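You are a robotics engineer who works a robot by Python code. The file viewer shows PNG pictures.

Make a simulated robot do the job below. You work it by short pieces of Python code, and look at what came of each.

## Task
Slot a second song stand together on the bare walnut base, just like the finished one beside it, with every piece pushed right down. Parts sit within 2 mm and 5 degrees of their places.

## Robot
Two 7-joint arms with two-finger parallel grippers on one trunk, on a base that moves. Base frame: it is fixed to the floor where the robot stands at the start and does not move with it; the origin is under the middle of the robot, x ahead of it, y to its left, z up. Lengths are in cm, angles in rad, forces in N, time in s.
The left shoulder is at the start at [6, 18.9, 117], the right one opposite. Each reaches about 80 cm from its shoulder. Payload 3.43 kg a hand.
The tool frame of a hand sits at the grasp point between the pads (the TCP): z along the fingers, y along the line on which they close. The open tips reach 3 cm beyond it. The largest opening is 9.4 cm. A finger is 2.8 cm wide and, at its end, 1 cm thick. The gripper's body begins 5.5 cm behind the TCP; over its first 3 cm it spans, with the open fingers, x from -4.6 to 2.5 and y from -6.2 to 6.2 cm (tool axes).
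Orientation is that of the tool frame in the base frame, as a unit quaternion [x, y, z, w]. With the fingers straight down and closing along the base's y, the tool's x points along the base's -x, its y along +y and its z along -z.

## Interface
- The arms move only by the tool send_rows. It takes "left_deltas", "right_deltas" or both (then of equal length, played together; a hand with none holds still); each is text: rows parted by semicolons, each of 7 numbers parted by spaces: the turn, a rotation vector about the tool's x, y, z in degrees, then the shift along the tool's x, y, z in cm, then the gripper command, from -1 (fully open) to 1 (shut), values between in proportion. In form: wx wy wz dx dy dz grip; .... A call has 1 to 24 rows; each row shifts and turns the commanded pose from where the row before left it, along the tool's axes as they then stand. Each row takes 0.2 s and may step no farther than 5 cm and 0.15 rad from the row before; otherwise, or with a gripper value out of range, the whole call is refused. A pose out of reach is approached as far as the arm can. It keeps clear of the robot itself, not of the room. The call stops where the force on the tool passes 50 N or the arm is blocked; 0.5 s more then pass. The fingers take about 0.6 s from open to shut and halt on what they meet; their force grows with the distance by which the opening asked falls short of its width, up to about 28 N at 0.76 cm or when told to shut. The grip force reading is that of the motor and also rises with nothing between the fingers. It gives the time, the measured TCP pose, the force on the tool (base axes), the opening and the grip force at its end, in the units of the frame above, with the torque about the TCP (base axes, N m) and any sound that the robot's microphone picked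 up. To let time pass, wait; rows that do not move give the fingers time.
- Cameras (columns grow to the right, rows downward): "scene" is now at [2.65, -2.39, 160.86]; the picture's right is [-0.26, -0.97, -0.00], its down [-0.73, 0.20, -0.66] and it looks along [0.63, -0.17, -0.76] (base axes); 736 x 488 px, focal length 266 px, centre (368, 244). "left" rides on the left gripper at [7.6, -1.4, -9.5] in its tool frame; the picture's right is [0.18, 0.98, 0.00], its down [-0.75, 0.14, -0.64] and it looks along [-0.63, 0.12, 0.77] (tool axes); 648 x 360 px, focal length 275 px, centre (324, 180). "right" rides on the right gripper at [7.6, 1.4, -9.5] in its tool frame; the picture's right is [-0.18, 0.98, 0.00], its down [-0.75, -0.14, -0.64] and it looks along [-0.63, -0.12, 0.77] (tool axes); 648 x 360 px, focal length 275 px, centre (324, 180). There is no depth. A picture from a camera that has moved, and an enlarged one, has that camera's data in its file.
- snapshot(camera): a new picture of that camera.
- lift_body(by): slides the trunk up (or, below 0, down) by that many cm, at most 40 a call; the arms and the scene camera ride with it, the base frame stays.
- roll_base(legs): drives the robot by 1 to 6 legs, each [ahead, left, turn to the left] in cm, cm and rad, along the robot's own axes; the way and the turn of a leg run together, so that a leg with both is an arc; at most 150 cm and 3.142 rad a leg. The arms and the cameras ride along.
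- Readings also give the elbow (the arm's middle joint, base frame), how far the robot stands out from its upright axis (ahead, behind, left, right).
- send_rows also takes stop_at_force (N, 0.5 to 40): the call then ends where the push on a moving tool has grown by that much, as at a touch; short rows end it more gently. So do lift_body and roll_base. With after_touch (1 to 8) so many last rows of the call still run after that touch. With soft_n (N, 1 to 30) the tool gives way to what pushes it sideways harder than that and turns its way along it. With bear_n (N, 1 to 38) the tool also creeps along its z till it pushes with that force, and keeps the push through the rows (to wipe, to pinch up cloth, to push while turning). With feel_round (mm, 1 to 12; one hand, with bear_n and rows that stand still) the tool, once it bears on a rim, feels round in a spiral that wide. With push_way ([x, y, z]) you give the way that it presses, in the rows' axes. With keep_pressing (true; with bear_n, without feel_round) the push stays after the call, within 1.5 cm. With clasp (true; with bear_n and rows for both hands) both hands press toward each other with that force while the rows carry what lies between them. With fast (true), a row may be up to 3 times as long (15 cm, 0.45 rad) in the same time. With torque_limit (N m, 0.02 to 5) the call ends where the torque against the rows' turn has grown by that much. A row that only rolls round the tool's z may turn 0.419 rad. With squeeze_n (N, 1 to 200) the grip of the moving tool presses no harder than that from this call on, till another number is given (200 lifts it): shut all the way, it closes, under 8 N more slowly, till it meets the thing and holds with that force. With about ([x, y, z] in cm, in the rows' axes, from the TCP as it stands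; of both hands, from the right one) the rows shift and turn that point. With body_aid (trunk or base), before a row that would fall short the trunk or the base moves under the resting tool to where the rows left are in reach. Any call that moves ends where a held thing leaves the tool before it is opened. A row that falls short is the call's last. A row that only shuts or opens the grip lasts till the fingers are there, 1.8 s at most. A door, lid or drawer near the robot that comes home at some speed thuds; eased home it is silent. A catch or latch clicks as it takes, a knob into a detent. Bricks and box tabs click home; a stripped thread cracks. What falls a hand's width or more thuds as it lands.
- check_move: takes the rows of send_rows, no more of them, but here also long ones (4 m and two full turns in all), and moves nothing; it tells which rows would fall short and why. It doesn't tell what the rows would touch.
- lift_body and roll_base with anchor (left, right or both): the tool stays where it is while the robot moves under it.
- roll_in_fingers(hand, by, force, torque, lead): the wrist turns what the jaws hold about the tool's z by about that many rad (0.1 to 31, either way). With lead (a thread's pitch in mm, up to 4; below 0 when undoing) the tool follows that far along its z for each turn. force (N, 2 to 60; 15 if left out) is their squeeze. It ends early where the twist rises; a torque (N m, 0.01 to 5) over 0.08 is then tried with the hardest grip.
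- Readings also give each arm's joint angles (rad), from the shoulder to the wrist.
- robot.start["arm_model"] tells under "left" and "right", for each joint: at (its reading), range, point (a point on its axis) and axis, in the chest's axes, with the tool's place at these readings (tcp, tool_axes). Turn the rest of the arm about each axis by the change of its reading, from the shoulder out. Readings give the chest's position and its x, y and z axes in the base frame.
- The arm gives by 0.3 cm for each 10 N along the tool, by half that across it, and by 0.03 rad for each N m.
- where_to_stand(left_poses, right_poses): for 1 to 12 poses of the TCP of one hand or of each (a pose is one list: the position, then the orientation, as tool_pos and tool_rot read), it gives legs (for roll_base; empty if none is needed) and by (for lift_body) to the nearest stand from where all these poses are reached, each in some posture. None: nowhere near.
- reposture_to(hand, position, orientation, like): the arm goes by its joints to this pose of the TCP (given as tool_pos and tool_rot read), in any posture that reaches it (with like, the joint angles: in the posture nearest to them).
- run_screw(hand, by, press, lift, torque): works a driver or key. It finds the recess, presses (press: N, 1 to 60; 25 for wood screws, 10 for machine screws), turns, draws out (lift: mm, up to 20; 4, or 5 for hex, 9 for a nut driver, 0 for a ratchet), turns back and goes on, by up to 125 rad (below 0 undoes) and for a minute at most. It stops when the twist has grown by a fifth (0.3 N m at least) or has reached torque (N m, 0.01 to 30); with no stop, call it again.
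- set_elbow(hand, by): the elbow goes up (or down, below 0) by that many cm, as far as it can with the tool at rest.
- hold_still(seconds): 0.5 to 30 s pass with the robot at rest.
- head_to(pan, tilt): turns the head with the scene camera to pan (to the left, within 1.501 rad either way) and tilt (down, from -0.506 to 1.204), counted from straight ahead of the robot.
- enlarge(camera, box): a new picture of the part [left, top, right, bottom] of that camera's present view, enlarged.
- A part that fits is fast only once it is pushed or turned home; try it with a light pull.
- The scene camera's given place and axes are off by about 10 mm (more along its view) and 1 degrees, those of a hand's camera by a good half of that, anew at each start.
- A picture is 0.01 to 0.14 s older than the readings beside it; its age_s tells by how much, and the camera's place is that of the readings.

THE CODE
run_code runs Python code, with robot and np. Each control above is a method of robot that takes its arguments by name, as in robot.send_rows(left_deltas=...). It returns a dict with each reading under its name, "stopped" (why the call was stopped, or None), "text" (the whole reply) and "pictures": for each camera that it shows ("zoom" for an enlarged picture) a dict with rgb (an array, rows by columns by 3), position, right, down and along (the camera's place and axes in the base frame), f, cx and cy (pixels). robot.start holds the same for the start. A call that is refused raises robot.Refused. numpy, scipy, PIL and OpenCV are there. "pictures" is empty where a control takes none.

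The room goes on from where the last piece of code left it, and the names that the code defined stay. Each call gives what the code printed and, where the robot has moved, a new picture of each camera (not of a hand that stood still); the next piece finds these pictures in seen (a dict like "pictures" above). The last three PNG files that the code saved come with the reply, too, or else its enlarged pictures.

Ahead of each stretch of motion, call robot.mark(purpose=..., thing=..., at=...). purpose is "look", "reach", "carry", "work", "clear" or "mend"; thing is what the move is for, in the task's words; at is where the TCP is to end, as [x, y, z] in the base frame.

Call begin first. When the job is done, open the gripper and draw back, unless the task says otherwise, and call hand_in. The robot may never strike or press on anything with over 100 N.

Request:
begin()

```text
The code runs in /workdir/runs/start0.
clock: 0.0
left_tool_pos: [41.24, 3.4, 112.51]
left_tool_rot: [0.0, 1.0, -0.001, 0.0]
left_ft_force: [0.5, 0.0, -0.8]
left_torque: [0.01, -0.02, 0.0]
left_grip_width: 9.4
left_gripper_force: 0.0
left_joint angles: [-0.412, 0.393, -0.087, 1.874, 0.002, 0.96, 0.412]
left_elbow: [19.0, 13.38, 145.7]
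right_tool_pos: [31.16, -27.39, 105.91]
right_tool_rot: [0.001, 1.0, 0.001, -0.001]
right_ft_force: [0.4, 0.1, 0.5]
right_torque: [0.0, -0.02, 0.01]
right_grip_width: 9.4
right_gripper_force: 0.0
right_joint angles: [0.325, -0.136, 0.538, 2.093, 0.0, 0.649, -0.325]
right_elbow: [12.71, -21.39, 145.82]
trunk travel left (down, up): [-74.2, 24.8]
robot x, y, heading: [-0.0, -0.15, 0.002]
stands out: [46.3, 25.4, 27.4, 33.6]
chest position: [0.15, -0.05, 117.0]
chest axes: [[1.0, 0.0, -0.001], [0.0, 1.0, 0.0006], [0.001, -0.0006, 1.0]]
head pan, tilt: [-0.264, 0.855]
at 0 s; pictures: scene, right, left
```

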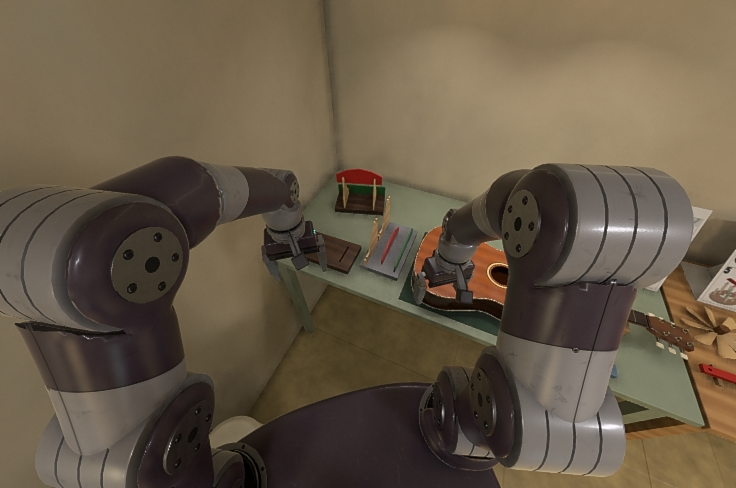

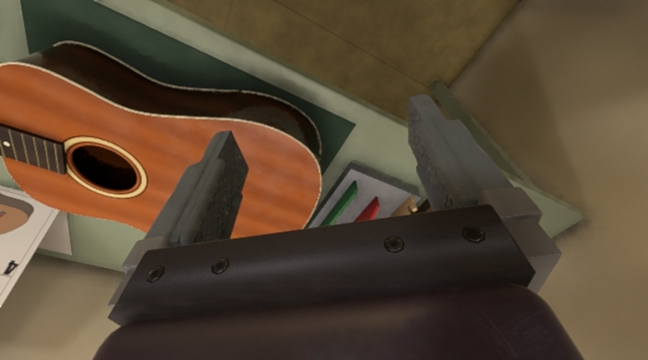

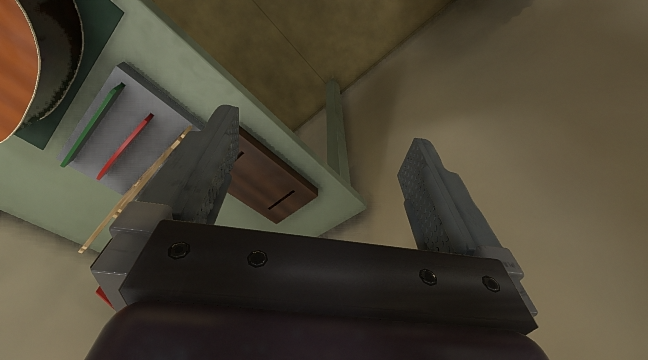

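```python
from PIL import Image
import os
def save(p,name):
    Image.fromarray(p['rgb']).save(name)
z1=robot.enlarge(camera='scene',box=[320,155,410,225])['pictures']['zoom']
z2=robot.enlarge(camera='scene',box=[345,190,435,285])['pictures']['zoom']
z3=robot.enlarge(camera='scene',box=[280,215,380,285])['pictures']['zoom']
for z in (z1,z2,z3):
    print({k:v for k,v in z.items() if k!='rgb'}, z['rgb'].shape)
print(robot.start.keys())
print(robot.start['arm_model'])
```

```text
{'position': array([  2.65,  -2.39, 160.86]), 'right': array([-2.608e-01, -9.654e-01, -3.000e-04]), 'down': array([-0.7291,  0.1972, -0.6553]), 'along': array([ 0.6327, -0.1707, -0.7553]), 'f': 1850.7, 'cx': 388.9, 'cy': 620.5, 'age_s': 0.078} (488, 736, 3)
{'position': array([  2.65,  -2.39, 160.86]), 'right': array([-2.608e-01, -9.654e-01, -3.000e-04]), 'down': array([-0.7291,  0.1972, -0.6553]), 'along': array([ 0.6327, -0.1707, -0.7553]), 'f': 1363.7, 'cx': 255.0, 'cy': 277.4, 'age_s': 0.078} (488, 736, 3)
{'position': array([  2.65,  -2.39, 160.86]), 'right': array([-2.608e-01, -9.654e-01, -3.000e-04]), 'down': array([-0.7291,  0.1972, -0.6553]), 'along': array([ 0.6327, -0.1707, -0.7553]), 'f': 1850.7, 'cx': 632.9, 'cy': 202.2, 'age_s': 0.078} (488, 736, 3)
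dict_keys(['stopped', 'text', 'clock', 'left_tool_pos', 'left_tool_rot', 'left_ft_force', 'left_torque', 'left_grip_width', 'left_gripper_force', 'left_joint angles', 'left_elbow', 'right_tool_pos', 'right_tool_rot', 'right_ft_force', 'right_torque', 'right_grip_width', 'right_gripper_force', 'right_joint angles', 'right_elbow', 'trunk travel left (down, up)', 'robot x, y, heading', 'stands out', 'chest position', 'chest axes', 'head pan, tilt', 'pictures', 'arm_model'])
{'left': {'at': [-0.41225, 0.39235, -0.08727, 1.87483, 0.00122, 0.96011, 0.41103], 'range': [[-2.25147, 2.25147], [-0.31416, 2.70526], [-0.45379, 1.65806], [0.03491, 2.56563], [-2.86234, 2.86234], [-2.00713, 0.95993], [-3.00197, 3.00197]], 'point': [[5.89, 18.95, -9.97], [5.88, 18.95, 0.03], [11.43, 16.53, 14.71], [18.81, 13.3, 28.82], [27.14, 9.66, 26.73], [40.97, 3.61, 16.22], [40.98, 3.6, 9.22]], 'axis': [[-0.001, 0.0006, 1.0], [0.4006, 0.9162, -0.0001], [0.4006, 0.9162, -0.0001], [0.4006, 0.9162, -0.0001], [-0.7521, 0.329, 0.5711], [0.4, 0.9165, -0.0012], [-0.0022, 0.0023, 1.0]], 'slides': [False, False, False, False, False, False, False], 'tcp': [41.01, 3.57, -4.28], 'tool_axes': [[-1.0, 0.0004, -0.0022], [0.0004, 1.0, -0.0023], [0.0022, -0.0023, -1.0]]}, 'right': {'at': [0.32498, -0.13683, 0.53756, 2.09195, -0.00017, 0.64891, -0.32498], 'range': [[-2.25147, 2.25147], [-0.31416, 2.70526], [-0.45379, 1.65806], [0.03491, 2.56563], [-2.86234, 2.86234], [-2.00713, 0.95993], [-3.00197, 3.00197]], 'point': [[5.89, -18.82, -9.94], [5.88, -18.81, 0.06], [3.81, -18.11, 15.78], [12.7, -21.1, 29.06], [20.28, -23.66, 24.27], [30.82, -27.21, 9.63], [30.83, -27.22, 2.63]], 'axis': [[0.001, -0.0006, -1.0], [0.3192, 0.9477, -0.0002], [0.3192, 0.9477, -0.0002], [0.3192, 0.9477, -0.0002], [0.5735, -0.1934, -0.796], [0.3191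, 0.9477, -0.0003], [0.001, -0.0007, -1.0]], 'slides': [False, False, False, False, False, False, False], 'tcp': [30.85, -27.23, -10.87], 'tool_axes': [[-1.0, -0.0001, -0.001], [-0.0001, 1.0, -0.0007], [0.001, -0.0007, -1.0]]}}
at 0 s; pictures: 002_zoom.png, 003_zoom.png, 004_zoom.png
```

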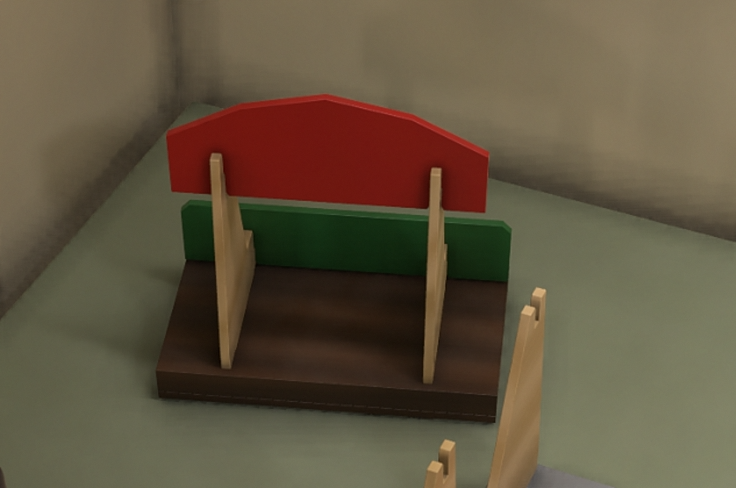

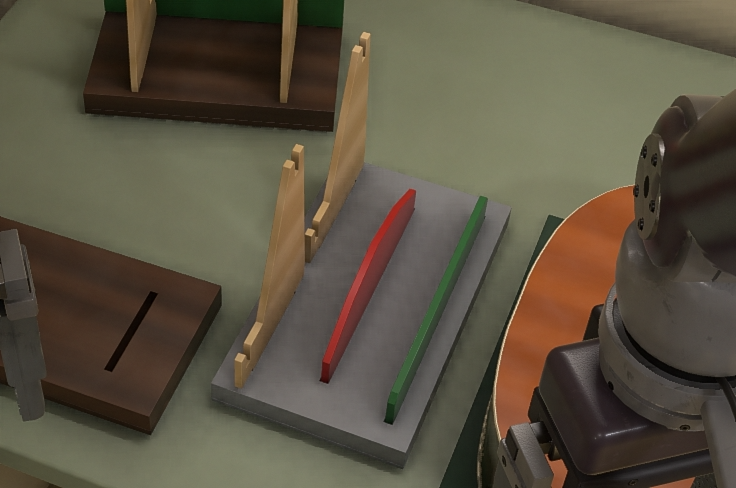

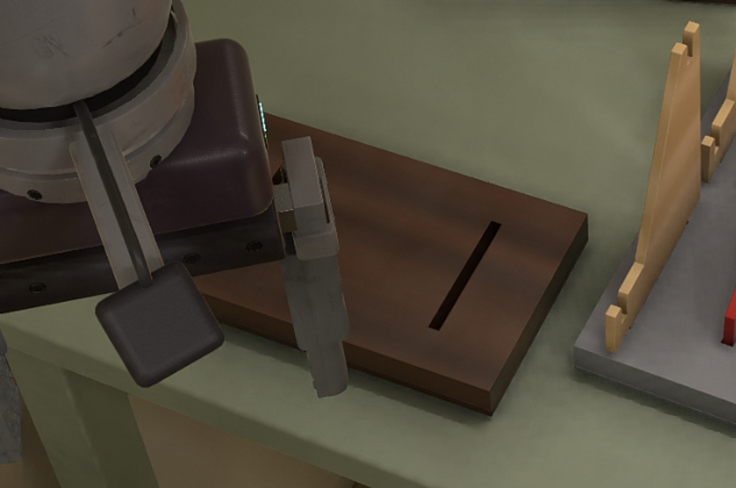

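```python
S0=robot.start['pictures']
for c in S0: print(c,{k:v for k,v in S0[c].items() if k!='rgb'})
zl1=robot.enlarge(camera='left',box=[40,50,220,270])['pictures']['zoom']
zl2=robot.enlarge(camera='left',box=[200,110,340,235])['pictures']['zoom']
zr1=robot.enlarge(camera='right',box=[290,140,440,240])['pictures']['zoom']
```

```text
scene {'position': array([  2.65,  -2.39, 160.86]), 'right': array([-2.608e-01, -9.654e-01, -3.000e-04]), 'down': array([-0.7291,  0.1972, -0.6553]), 'along': array([ 0.6327, -0.1707, -0.7553]), 'f': 265.5, 'cx': 368.0, 'cy': 244.0, 'age_s': 0.078}
right {'position': array([ 23.54, -25.8 , 115.4 ]), 'right': array([1.835e-01, 9.830e-01, 8.000e-04]), 'down': array([ 0.7535, -0.1412,  0.6422]), 'along': array([ 0.6314, -0.1171, -0.7666]), 'f': 275.0, 'cx': 324.0, 'cy': 180.0, 'age_s': 0.109}
left {'position': array([ 33.53,   2.03, 121.95]), 'right': array([-0.1824,  0.9832, -0.0019]), 'down': array([0.7538, 0.1411, 0.6418]), 'along': array([ 0.6313,  0.1157, -0.7669]), 'f': 275.0, 'cx': 324.0, 'cy': 180.0, 'age_s': 0.101}
at 0 s; pictures: 005_zoom.png, 006_zoom.png, 007_zoom.png
```

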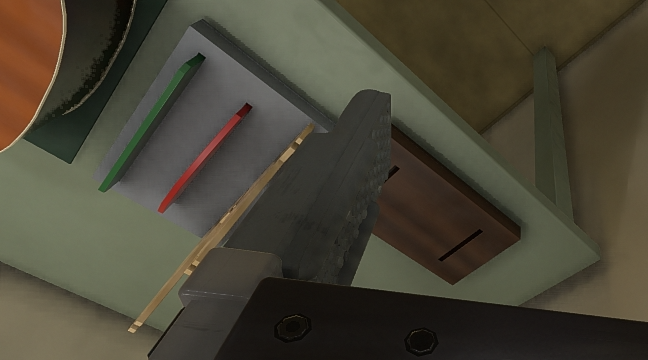

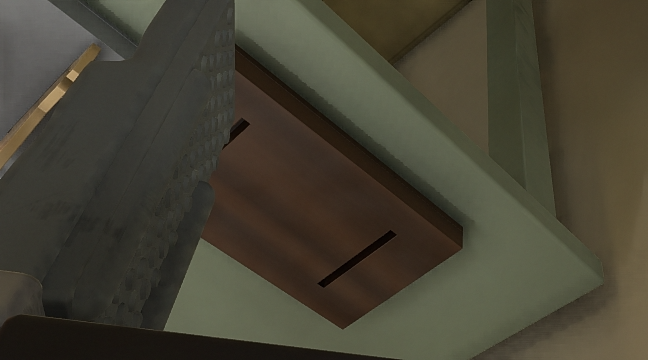

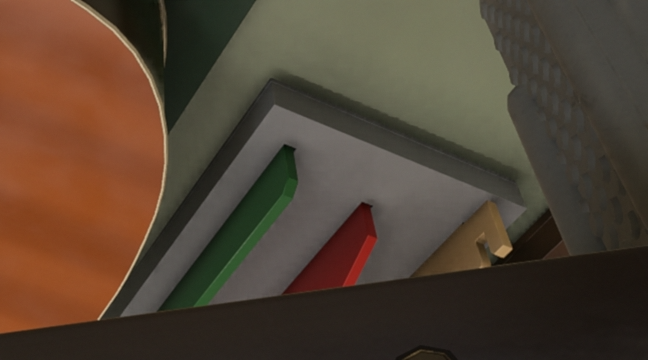

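```python
np.set_printoptions(precision=2,suppress=True,linewidth=150)
def ray(p,u,v):
    d=np.array(p['along'])+np.array(p['right'])*(u-p['cx'])/p['f']+np.array(p['down'])*(v-p['cy'])/p['f']
    return np.array(p['position'],float),d/np.linalg.norm(d)
def tri(*obs):
    A=np.zeros((3,3));b=np.zeros(3);R=[]
    for p,u,v in obs:
        o,d=ray(p,u,v);M=np.eye(3)-np.outer(d,d);A+=M;b+=M@o;R.append((o,M))
    x=np.linalg.solve(A,b)
    return x,np.array([np.linalg.norm(M@(x-o)) for o,M in R])
def onz(p,u,v,z):
    o,d=ray(p,u,v);return o+d*(z-o[2])/d[2]
def proj(p,X):
    d=np.array(X,float)-p['position']
    return np.stack([p['cx']+p['f']*(d@p['right'])/(d@p['along']),p['cy']+p['f']*(d@p['down'])/(d@p['along'])],-1)
print('rack corner top',tri((z2,405,453),(zl1,190,25),(zr1,274,103)), tri((zl1,190,25),(zr1,274,103)))
print('rack corner bot',tri((z2,403,467),(zl1,204,18),(zr1,272,78)),tri((zl1,204,18),(zr1,272,78)))
print('green slot end',tri((z2,388,423),(zl1,203,55),(zr1,290,146)),tri((zl1,203,55),(zr1,290,146)))
print('red slot end',tri((z2,324,382),(zl1,250,104),(zr1,368,204)),tri((zl1,250,104),(zr1,368,204)))
print('green far top',tri((z2,484,197),(zl1,102,190)))
print('red far top',tri((z2,412,190),(zl1,162,211)))
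print('side2 top',tri((z2,365,34),(zl1,131,331)))
print('base slot near end',tri((z3,434,328),(zl2,247,121)))
```

```text
rack corner top (array([ 52.42, -26.69,  78.73]), array([0.29, 0.13, 0.32])) (array([ 52.37, -26.54,  78.71]), array([0.2, 0.2]))
rack corner bot (array([ 52.48, -26.67,  76.65]), array([0.41, 0.12, 0.33])) (array([ 52.41, -26.47,  76.6 ]), array([0.14, 0.14]))
green slot end (array([ 55.18, -26.29,  78.75]), array([0.35, 0.14, 0.36])) (array([ 55.12, -26.1 ,  78.74]), array([0.21, 0.21]))
red slot end (array([ 59.73, -22.81,  78.9 ]), array([0.4 , 0.12, 0.41])) (array([ 59.63, -22.63,  78.85]), array([0.23, 0.23]))
green far top (array([ 73.51, -41.03,  80.43]), array([0.04, 0.04]))
red far top (array([ 76.36, -35.85,  79.78]), array([0.08, 0.08]))
side2 top (array([ 80.98, -32.37,  93.42]), array([0.03, 0.03]))
base slot near end (array([65.86, -7.92, 77.94]), array([0.12, 0.12]))
at 0 s; pictures: none, as the robot has not moved
```

```python
zt=78.72
print('scene rack',[onz(z2,*q,zt) for q in [(405,453),(211,381),(511,207),(367,164)]])
print('scene base',[onz(z3,*q,zt) for q in [(490,390),(588,212),(434,328),(496,223)]])
print('left base',[onz(zl2,*q,zt) for q in [(462,248),(343,329),(393,233),(321,286),(247,121)]])
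print('model base',[onz(z1,*q,zt) for q in [(158,371),(496,394),(506,281),(187,262),(226,367),(428,382)]])
print('left rack',[onz(zl1,*q,zt) for q in [(190,25),(203,55),(250,104),(313,125),(98,172)]])
print('right rack',[onz(zr1,*q,zt) for q in [(274,103),(290,146),(368,204),(526,208),(492,201)]])
print('table edge left',[onz(S0['left'],*q,76.7) for q in [(367,207),(296,134),(165,0),(325,234)]])
print('table edge scene',[onz(S0['scene'],*q,76.7) for q in [(320,279),(400,309),(495,347),(703,427),(660,292),(337,171),(440,196)]])
```

```text
scene rack [array([ 52.55, -26.99,  78.72]), array([ 62.41, -15.1 ,  78.72]), array([ 73.39, -43.61,  78.72]), array([ 81.4 , -33.61,  78.72])]
scene base [array([ 60.51, -10.  ,  78.72]), array([ 71.41, -18.22,  78.72]), array([65.42, -7.89, 78.72]), array([ 71.99, -12.84,  78.72])]
left base [array([73.81,  8.09, 78.72]), array([84.62,  0.01, 78.72]), array([73.25,  2.84, 78.72]), array([79.86, -2.06, 78.72]), array([65.14, -7.7 , 78.72])]
model base [array([ 96.69, -11.85,  78.72]), array([ 88.65, -32.89,  78.72]), array([ 99.64, -37.05,  78.72]), array([107.54, -15.93,  78.72]), array([ 95.9 , -16.3 ,  78.72]), array([ 90.95, -28.9 ,  78.72])]
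left rack [array([ 52.56, -26.69,  78.72]), array([ 55.35, -26.28,  78.72]), array([ 59.96, -22.88,  78.72]), array([ 61.3 , -16.71,  78.72]), array([ 72.3 , -42.15,  78.72])]
right rack [array([ 52.13, -26.46,  78.72]), array([ 54.89, -26.02,  78.72]), array([ 59.47, -22.54,  78.72]), array([ 61.24, -14.62,  78.72]), array([ 60.42, -16.34,  78.72])]
table edge left [array([77.02, 20.23, 76.7 ]), array([60.65,  1.62, 76.7 ]), array([ 42.82, -18.77,  76.7 ]), array([88.51, 12.41, 76.7 ])]
table edge scene [array([61.02,  0.59, 76.7 ]), array([ 41.5 , -24.33,  76.7 ]), array([ 21.41, -48.73,  76.7 ]), array([-11.22, -89.72,  76.7 ]), array([  23.26, -117.62,   76.7 ]), array([129.03, -18.81,  76.7 ]), array([ 94.33, -64.25,  76.7 ])]
at 0 s; pictures: none, as the robot has not moved
```

```python
za=robot.enlarge(camera='scene',box=[355,192,400,240])['pictures']['zoom']
zb=robot.enlarge(camera='scene',box=[352,215,397,272])['pictures']['zoom']
zc=robot.enlarge(camera='scene',box=[190,370,300,470])['pictures']['zoom']
th=np.radians(-36.9);U=np.array([np.cos(th),np.sin(th),0]);V=np.array([-np.sin(th),np.cos(th),0]);Z=np.array([0,0,1.])
uv=lambda X:np.array([X@U,X@V,X[2]])
print('wall-floor',[uv(onz(S0['scene'],*q,0)) for q in [(329,287),(255,402),(310,333)]])
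print('white',[uv(onz(S0['scene'],*q,zz)) for q in [(258,424),(215,428),(235,417)] for zz in (0,30)])
def onplane(p,u,v,n,c):
    o,d=ray(p,u,v);return o+d*(c-o@n)/(d@n)
print('side1',[uv(onplane(z3,*q,V,23.2)) for q in [(611,349),(611,320),(616,308),(624,293),(637,264),(644,268),(677,50),(681,43),(690,30),(695,23),(697,205)]])
print('side2',[uv(onplane(z2,*q,V,23.2)) for q in [(309,262),(309,237),(358,50),(366,34),(364,165)]])
```

```text
wall-floor [array([85.78, 62.13,  0.  ]), array([ 8.2 , 65.97,  0.  ]), array([51.78, 57.82,  0.  ])]
white [array([ 0.76, 58.45,  0.  ]), array([ 1.28, 47.49, 30.  ]), array([-8.62, 77.42,  0.  ]), array([-6.35, 62.92, 30.  ]), array([-1.14, 71.26,  0.  ]), array([-0.27, 57.91, 30.  ])]
side1 [array([59.12, 23.2 , 79.07]), array([59.18, 23.2 , 81.61]), array([59.9, 23.2, 81.8]), array([61.05, 23.2 , 81.75]), array([62.96, 23.2 , 82.06]), array([64.02, 23.2 , 80.49]), array([68.54, 23.2 , 93.33]), array([69.13, 23.2 , 93.3 ]), array([70.48, 23.2 , 93.04]), array([71.25, 23.2 , 92.87]), array([72.76, 23.2 , 76.47])]
side2 [array([74.31, 23.2 , 77.  ]), array([74.03, 23.2 , 80.32]), array([84.13, 23.2 , 91.77]), array([86.05, 23.2 , 91.92]), array([88.7 , 23.2 , 75.06])]
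at 0 s; pictures: 008_zoom.png, 009_zoom.png, 010_zoom.png
```

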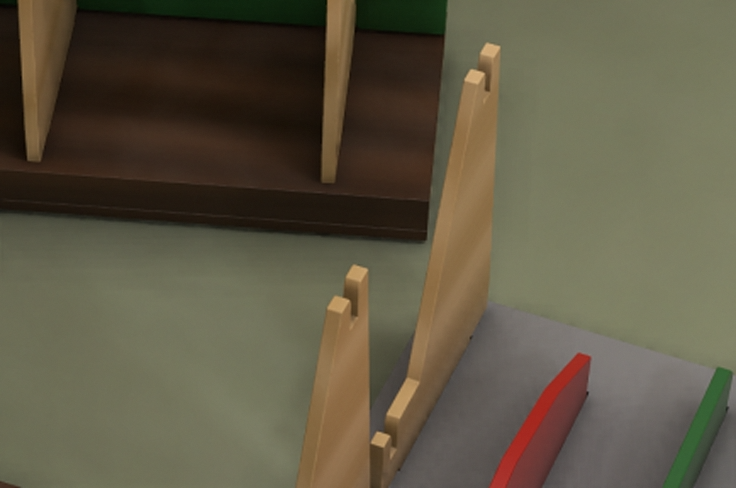

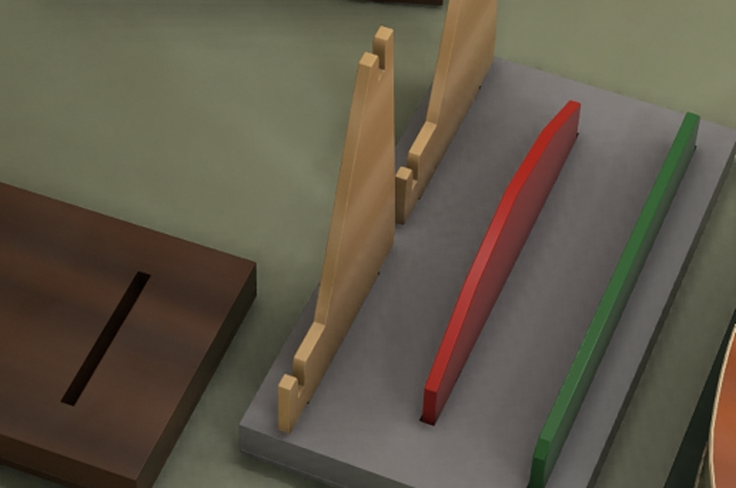

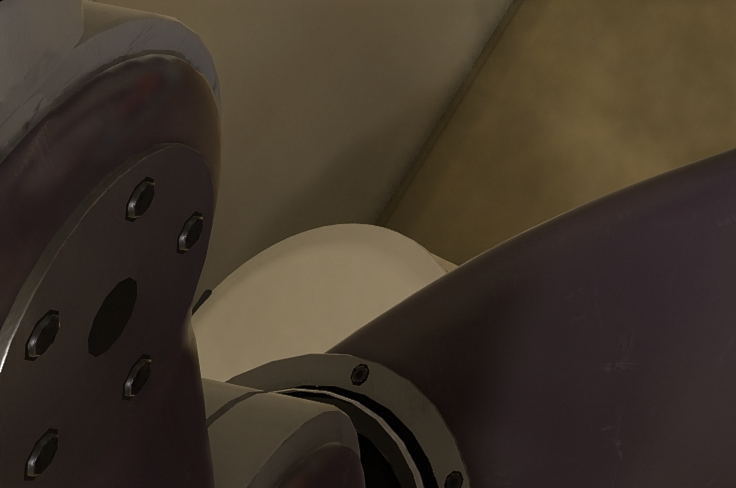

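```python
import cv2
from scipy.spatial.transform import Rotation as Rot
def rectify(p,O,A,B,ra,rb,res=40):
    # picture: columns along A, rows along B
    a=np.arange(ra[0],ra[1],1/res);b=np.arange(rb[0],rb[1],1/res)
    aa,bb=np.meshgrid(a,b)
    X=O+aa[...,None]*A+bb[...,None]*B
    q=proj(p,X).astype(np.float32)
    return cv2.remap(p['rgb'],q[...,0]-0.5,q[...,1]-0.5,cv2.INTER_CUBIC)
def W(u,v,z): return u*U+v*V+z*Z
tm=np.radians(-20.9);Um=np.array([np.cos(tm),np.sin(tm),0]);Vm=np.array([-np.sin(tm),np.cos(tm),0])
Om=np.array([(96.69+88.65)/2,(-11.85-32.89)/2,zt])+6.75*Um
Ob=W(61,39.55,zt)
g=lambda im,k=2.6:np.clip(im.astype(float)*k,0,255).astype(np.uint8)
ims=[g(rectify(z1,Om,-Vm,-Um,(-13,13),(-8,8),28),3.2),g(rectify(z3,Ob,-V,-U,(-13,13),(-8,8),28)),g(rectify(zl2,Ob,-V,-U,(-13,13),(-8,8),28))]
Image.fromarray(np.vstack(ims)).save('r.png')
def quat(yaw):
    # fingers down, tool x = -(dir yaw)
    x=-np.array([np.cos(yaw),np.sin(yaw),0]);z=-Z;y=np.cross(z,x)
    return Rot.from_matrix(np.c_[x,y,z]).as_quat()
poses=[list(W(*q[:3]))+list(quat(th+q[3])) for q in [(69,23.3,90,0),(82,23.3,90,0),(82,23.3,100,0),(65,46.2,90,0),(65,33,90,0),(71.6,12.2,82,0),(71.6,17.6,83,0),(56,39.6,83,1.57),(66,39.6,101,1.57)]]
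r=robot.where_to_stand(left_poses=poses);print(r['text'])
```

```text
legs: [[37.5, -22.5, 0.0]]
by: 0.0
at 0 s; pictures: scene, r.png
```

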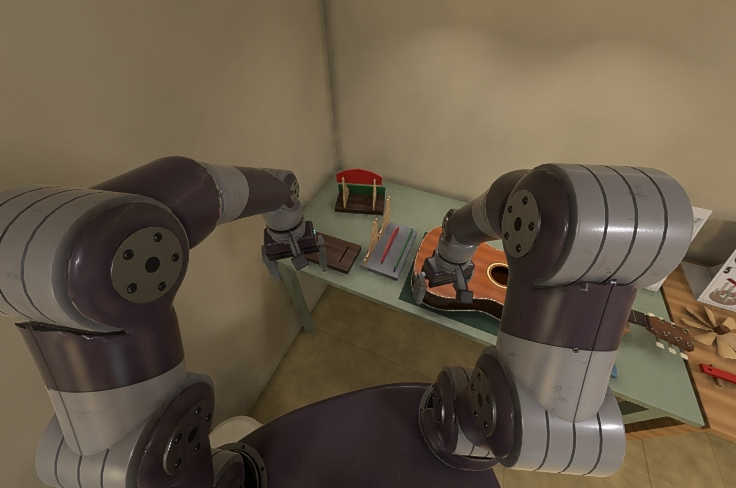

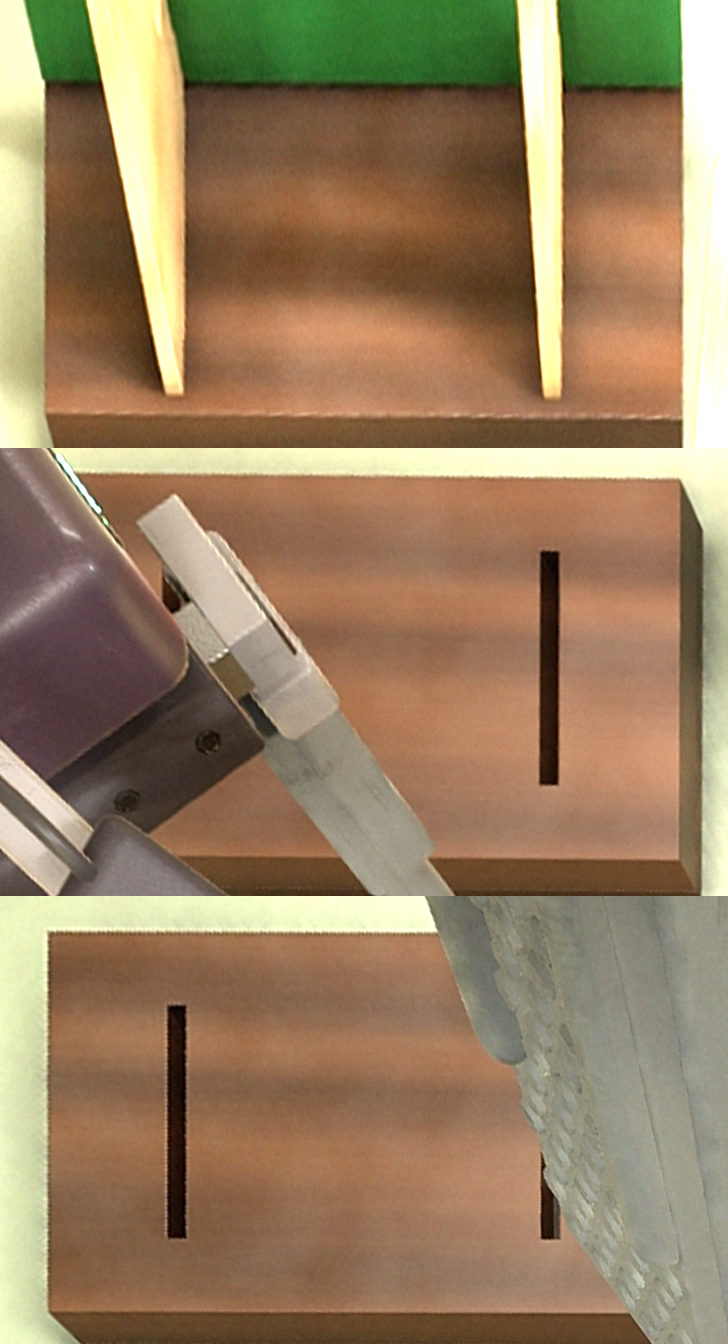

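```python
from scipy.optimize import least_squares
pts=[(195,315),(250,258),(300,232),(355,224),(400,234),(445,270)]
for zz in (20,30,40,50,60):
    P=np.array([uv(onz(zc,*q,zz))[:2] for q in pts])
    s=least_squares(lambda c:np.linalg.norm(P-c[:2],axis=1)-c[2],[P[:,0].mean()-8,P[:,1].mean(),10])
    print(zz,s.x)
AM=robot.start['arm_model']['left']
def fk(q):
    R=np.eye(3);t=np.zeros(3)
    for i in range(7):
        ax=np.array(AM['axis'][i]);ax/=np.linalg.norm(ax);p=np.array(AM['point'][i])
        Ri=Rot.from_rotvec(ax*(q[i]-AM['at'][i])).as_matrix()
        t=R@(p-Ri@p)+t;R=R@Ri
    return R@np.array(AM['tcp'])+t,R@np.array(AM['tool_axes']).T
lo,hi=np.array(AM['range']).T
def ik(p,R,q0):
    def f(q):
        a,b=fk(q);return np.r_[a-p,30*Rot.from_matrix(b@R.T).as_rotvec(),0.05*(q-q0)]
    s=least_squares(f,np.clip(q0,lo+1e-3,hi-1e-3),bounds=(lo,hi));return s.x,np.linalg.norm(s.fun[:6])
u0,v0=21,11
for q in [(69,23.3,90,0),(69,23.3,100,0),(82,23.3,90,0),(82,23.3,100,0),(65,46.2,90,0),(65,33,90,0),(56,33,90,0),(56,33,100,0),(71.6,12.2,82,0),(71.6,17.6,83,0),(56,39.6,83,1.57),(56,39.6,101,1.57),(66,39.6,101,1.57)]:
    print(q,*ik(np.array([q[0]-u0,q[1]-v0,q[2]-117]),Rot.from_quat(quat(q[3])).as_matrix(),np.array(AM['at'])))
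```

```text
20 [-11.79  54.71  13.79]
30 [-10.7   50.81  12.81]
40 [-9.61 46.9  11.83]
50 [-8.52 42.99 10.85]
60 [-7.43 39.08  9.87]
(69, 23.3, 90, 0) [-0.16  0.88  0.1   1.7  -0.    0.47  0.16] 0.0001000885014021439
(69, 23.3, 100, 0) [-0.16  0.68  0.01  1.76 -0.    0.68  0.16] 6.98039768119375e-05
(82, 23.3, 90, 0) [-0.12  1.33 -0.13  0.99 -0.    0.95  0.12] 0.00040013710561209547
(82, 23.3, 100, 0) [-0.12  1.11 -0.21  1.24 -0.    0.96  0.12] 1.886902602949118
(65, 46.2, 90, 0) [ 0.4   0.85  0.12  1.74 -0.    0.43 -0.4 ] 0.0002560747130029753
(65, 33, 90, 0) [ 0.08  0.77  0.17  1.86 -0.    0.34 -0.08] 0.00020234653057917535
(56, 33, 90, 0) [ 0.1   0.59  0.33  2.14 -0.01  0.09 -0.1 ] 0.0005726950672802551
(56, 33, 100, 0) [ 0.1   0.34  0.17  2.25 -0.    0.39 -0.1 ] 0.00023157771899766233
(71.6, 12.2, 82, 0) [-0.38  1.24  0.02  1.34 -0.    0.54  0.38] 0.00012875664808069818
(71.6, 17.6, 83, 0) [-0.27  1.16  0.06  1.44 -0.    0.49  0.27] 0.00010588049235898368
(56, 39.6, 83, 1.57) [ 0.32  0.78  0.44  1.93  0.42 -0.    0.83] 0.00025915492316373306
(56, 39.6, 101, 1.57) [ 0.32  0.35  0.14  2.21 -0.    0.45  1.25] 0.0002045517274418285
(66, 39.6, 101, 1.57) [ 0.24  0.6   0.03  1.86 -0.    0.65  1.33] 0.0001435890929619135
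at 0 s; pictures: none, as the robot has not moved
```

```python
tgt=W(22.5,11,0)[:2]-np.array([0,-0.15]);T=th-0.002
M=np.array([[np.sin(T),-(1-np.cos(T))],[1-np.cos(T),np.sin(T)]])/T
al=np.linalg.solve(M,tgt);print(al,T)
robot.mark(purpose='reach',thing='first wooden side piece in the rack',at=list(W(63.7,14.5,112.5)))
r=robot.roll_base(legs=[[float(al[0]),float(al[1]),float(T)]]);print(r['text'])
R1=r
```

```text
[25.21  3.54] -0.6460264939859076
clock: 2.6
left_tool_pos: [59.16, -27.05, 112.48]
left_tool_rot: [0.321, 0.947, 0.0, -0.002]
left_ft_force: [0.2, -1.1, 0.9]
left_torque: [0.01, 0.0, 0.0]
left_grip_width: 9.4
left_gripper_force: 0.1
left_joint angles: [-0.412, 0.394, -0.087, 1.873, 0.002, 0.962, 0.412]
left_elbow: [47.36, -5.79, 145.68]
right_tool_pos: [32.39, -45.22, 105.9]
right_tool_rot: [0.321, 0.947, 0.001, -0.001]
right_ft_force: [0.0, 0.8, -0.4]
right_torque: [-0.03, 0.02, 0.0]
right_grip_width: 9.4
right_gripper_force: 0.0
right_joint angles: [0.325, -0.134, 0.538, 2.091, 0.0, 0.651, -0.325]
right_elbow: [21.77, -29.11, 145.96]
trunk travel left (down, up): [-74.2, 24.8]
robot x, y, heading: [24.47, -4.57, -0.655]
stands out: [46.4, 25.1, 27.4, 33.6]
chest position: [24.45, -4.78, 116.97]
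chest axes: [[0.7937, -0.6083, -0.0017], [0.6083, 0.7937, 0.0008], [0.0009, -0.0016, 1.0]]
head pan, tilt: [-0.264, 0.855]
at 3 s; pictures: scene, right, left
```

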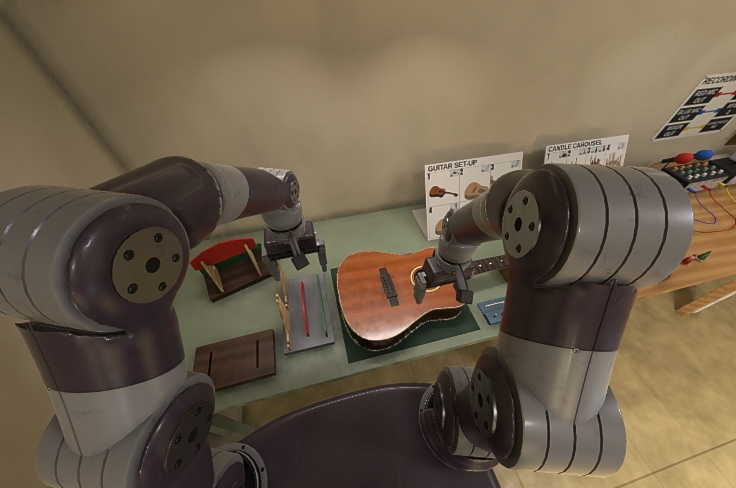

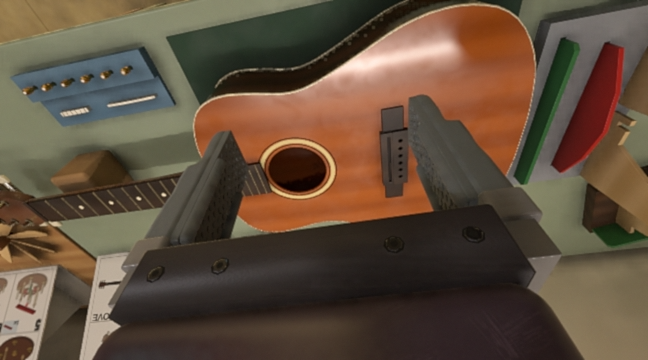

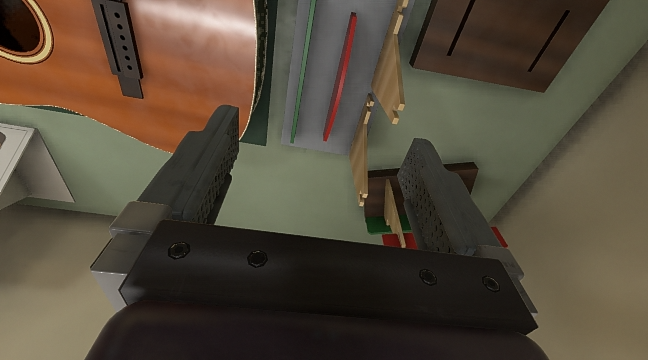

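```python
import pickle,time
def zoom(cam,cx,cy,k=6):
    w,h=((736,488) if cam=='scene' else (648,360))
    bw,bh=w/k,h/k
    l=min(max(cx-bw/2,0),w-bw);t=min(max(cy-bh/2,0),h-bh)
    r=robot.enlarge(camera=cam,box=[l,t,l+bw,t+bh]);return r['pictures']['zoom']
t0=time.time()
b1=zoom('scene',237,360);print(time.time()-t0)
b2=zoom('scene',305,312,5.5)
b3=zoom('scene',232,270)
for z in (b1,b2,b3):print({k:v for k,v in z.items() if k!='rgb'})
print(robot.snapshot(camera='left')['text'])
for n,z in zip('abc',(b1,b2,b3)):Image.fromarray(z['rgb']).resize((1472,976),Image.BICUBIC).save(n+'.png')
```

```text
0.9146227836608887
{'position': array([ 25.05,  -8.16, 160.86]), 'right': array([-0.79, -0.61, -0.  ]), 'down': array([-0.46,  0.6 , -0.65]), 'along': array([ 0.4 , -0.52, -0.76]), 'f': 1591.5, 'cx': 1153.4, 'cy': -451.4, 'age_s': 0.106}
{'position': array([ 25.05,  -8.16, 160.86]), 'right': array([-0.79, -0.61, -0.  ]), 'down': array([-0.46,  0.6 , -0.65]), 'along': array([ 0.4 , -0.52, -0.76]), 'f': 1458.9, 'cx': 714.2, 'cy': -129.7, 'age_s': 0.106}
{'position': array([ 25.05,  -8.16, 160.86]), 'right': array([-0.79, -0.61, -0.  ]), 'down': array([-0.46,  0.6 , -0.65]), 'along': array([ 0.4 , -0.52, -0.76]), 'f': 1591.5, 'cx': 1183.3, 'cy': 88.1, 'age_s': 0.106}
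taken
at 3 s; pictures: a.png, b.png, c.png
```

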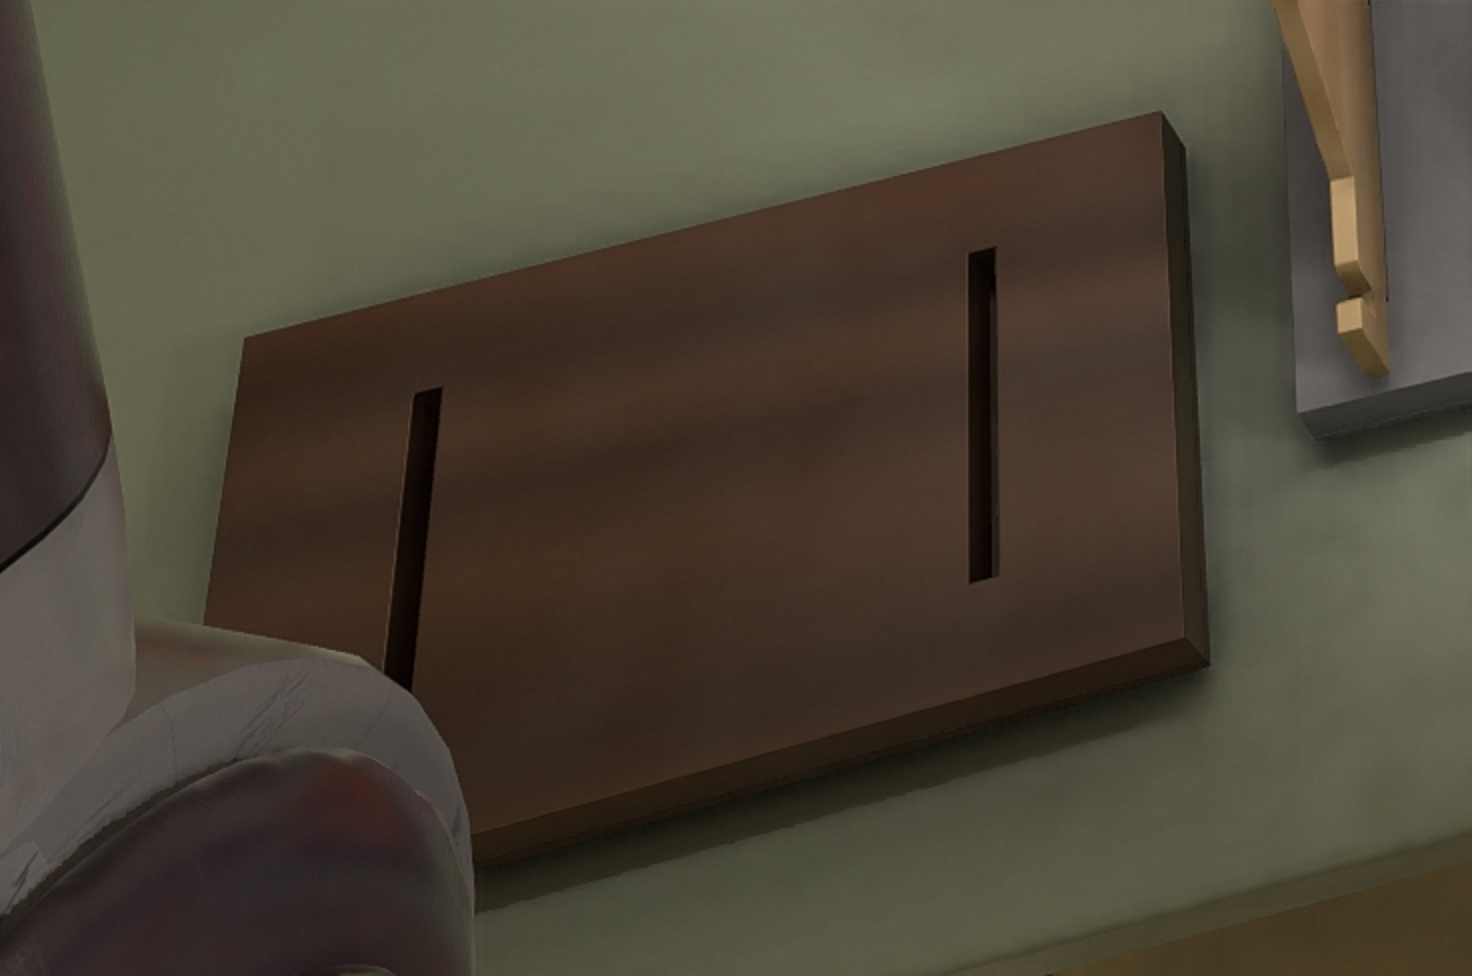

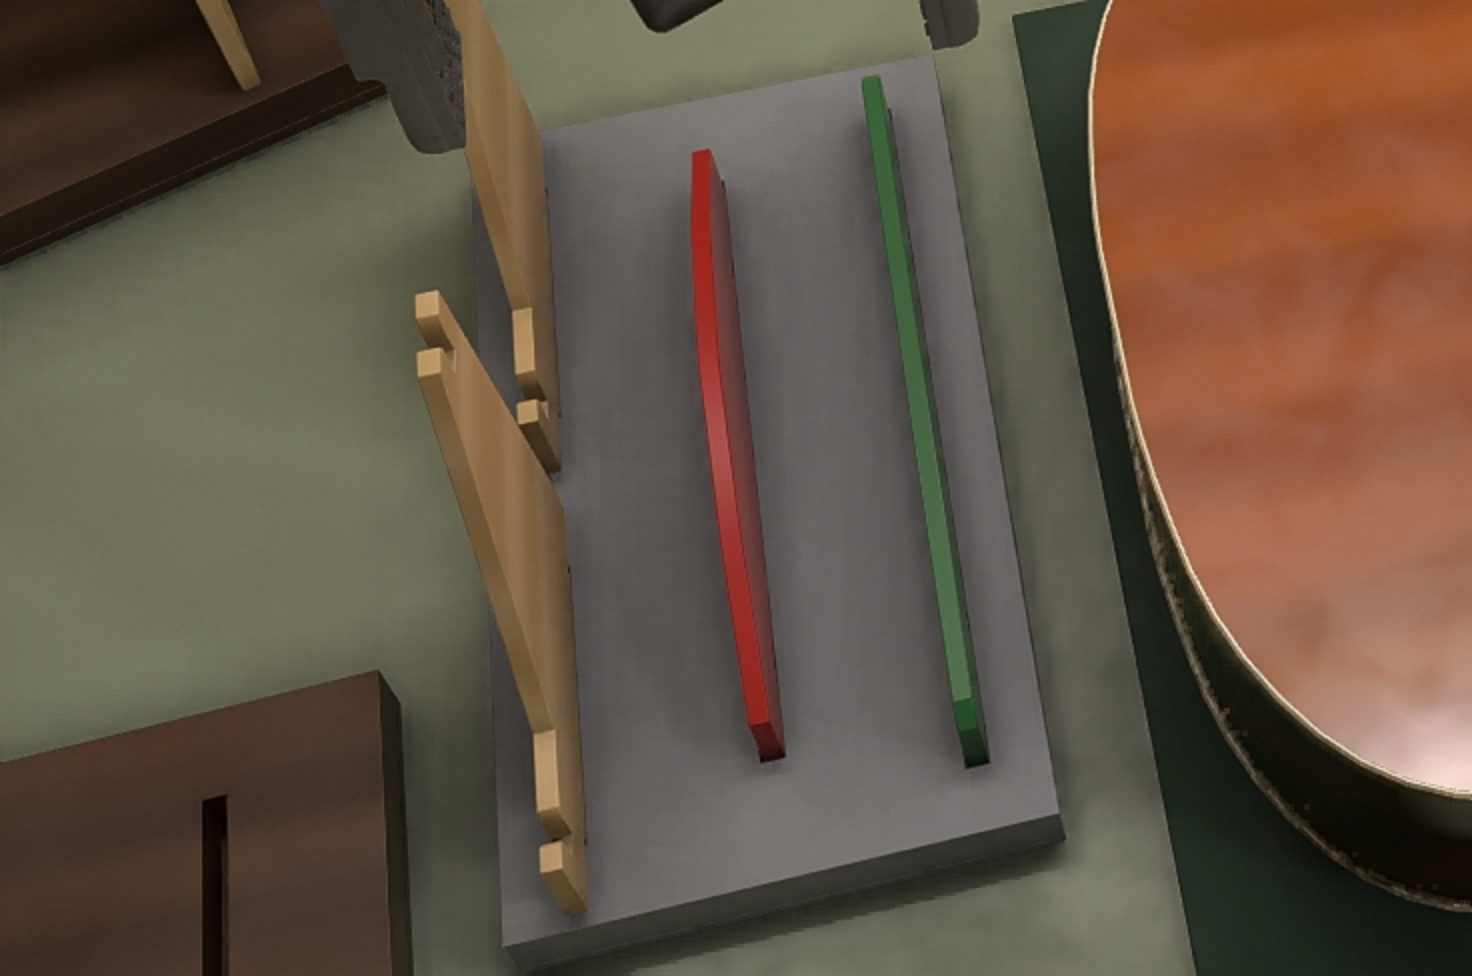

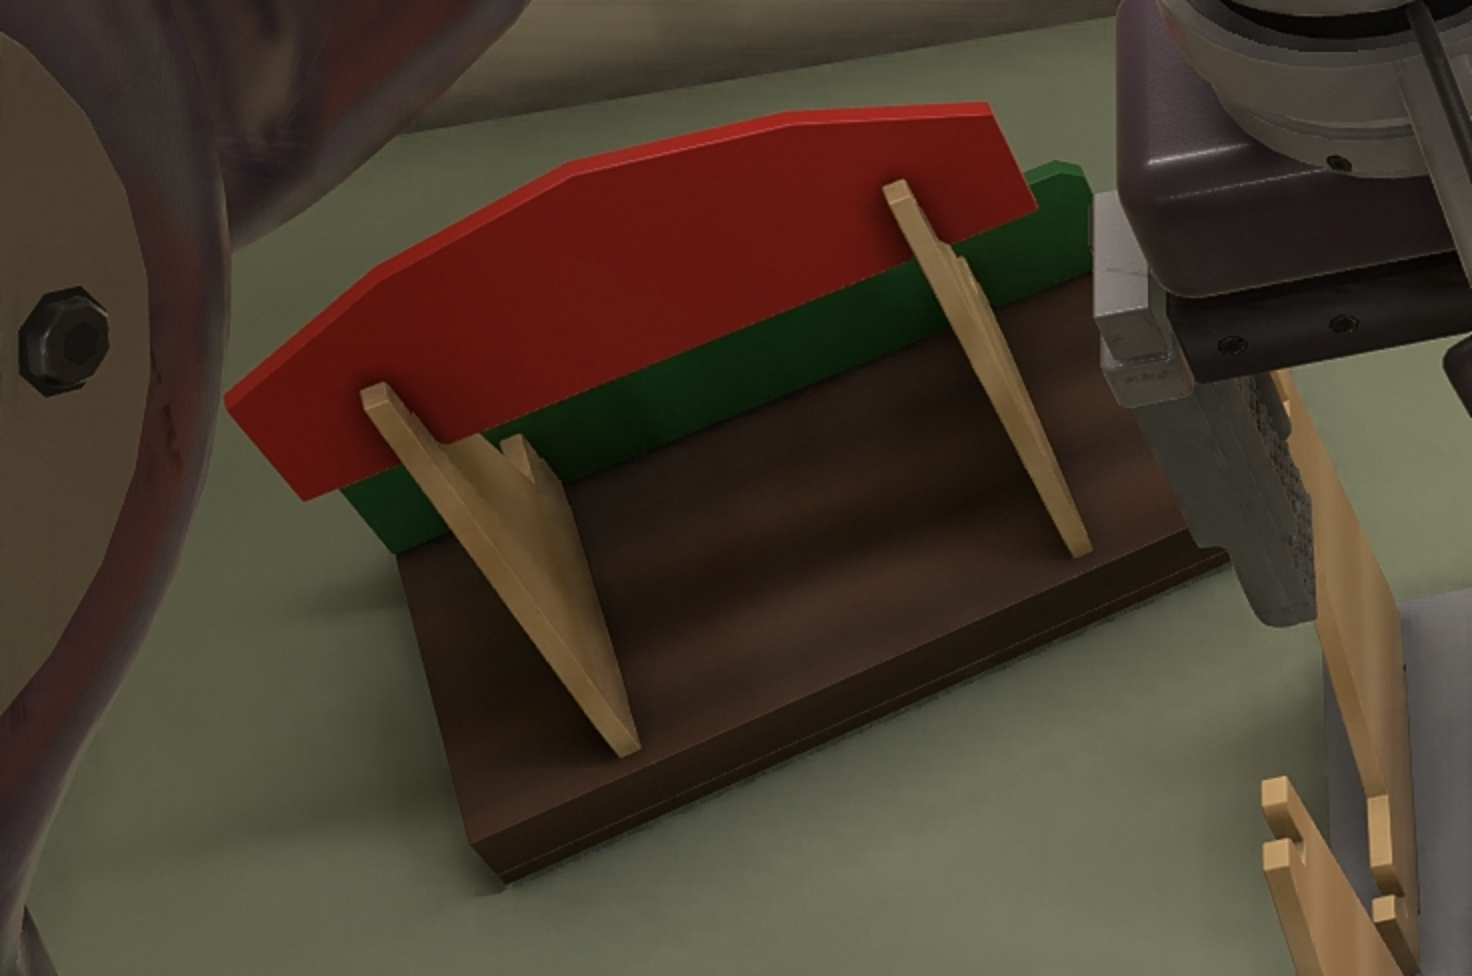

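```python
def mosaic(cam,box,k=6):
    w,h=((736,488) if cam=='scene' else (648,360))
    bw,bh=w/k,h/k
    nx=int(np.ceil((box[2]-box[0])/bw-1e-6));ny=int(np.ceil((box[3]-box[1])/bh-1e-6))
    l0=min(max((box[0]+box[2])/2-nx*bw/2,0),w-nx*bw);t0=min(max((box[1]+box[3])/2-ny*bh/2,0),h-ny*bh)
    rows=[];first=None
    for j in range(ny):
        row=[]
        for i in range(nx):
            z=robot.enlarge(camera=cam,box=[l0+i*bw,t0+j*bh,min(w,l0+(i+1)*bw),min(h,t0+(j+1)*bh)])['pictures']['zoom']
            if first is None:first=dict(z)
            row.append(z['rgb'])
        rows.append(np.hstack(row))
    first['rgb']=np.vstack(rows);first['cam']=cam
    return first
L1=mosaic('left',[275,0,595,240])
Rr1=mosaic('right',[500,0,648,240],4)
save(L1,'a.png');save(Rr1,'b.png')
ims=[g(rectify(b3,Om,-Vm,-Um,(-13,13),(-8,8),28),4),g(rectify(b1,Ob,-V,-U,(-13,13),(-8,8),28),3),g(rectify(b1,Ob,V,U,(-13,13),(-8,8),28),3)]
Image.fromarray(np.vstack(ims)).save('c.png')
print(R1['left_tool_pos'],R1['left_tool_rot'],list(L1['position']),list(L1['right']))
```

```text
[59.16, -27.05, 112.48] [0.321, 0.947, 0.0, -0.002] [np.float64(52.33), np.float64(-23.48), np.float64(122.01)] [np.float64(0.4526), np.float64(0.8917), np.float64(-0.0009)]
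at 3 s; pictures: a.png, b.png, c.png
```

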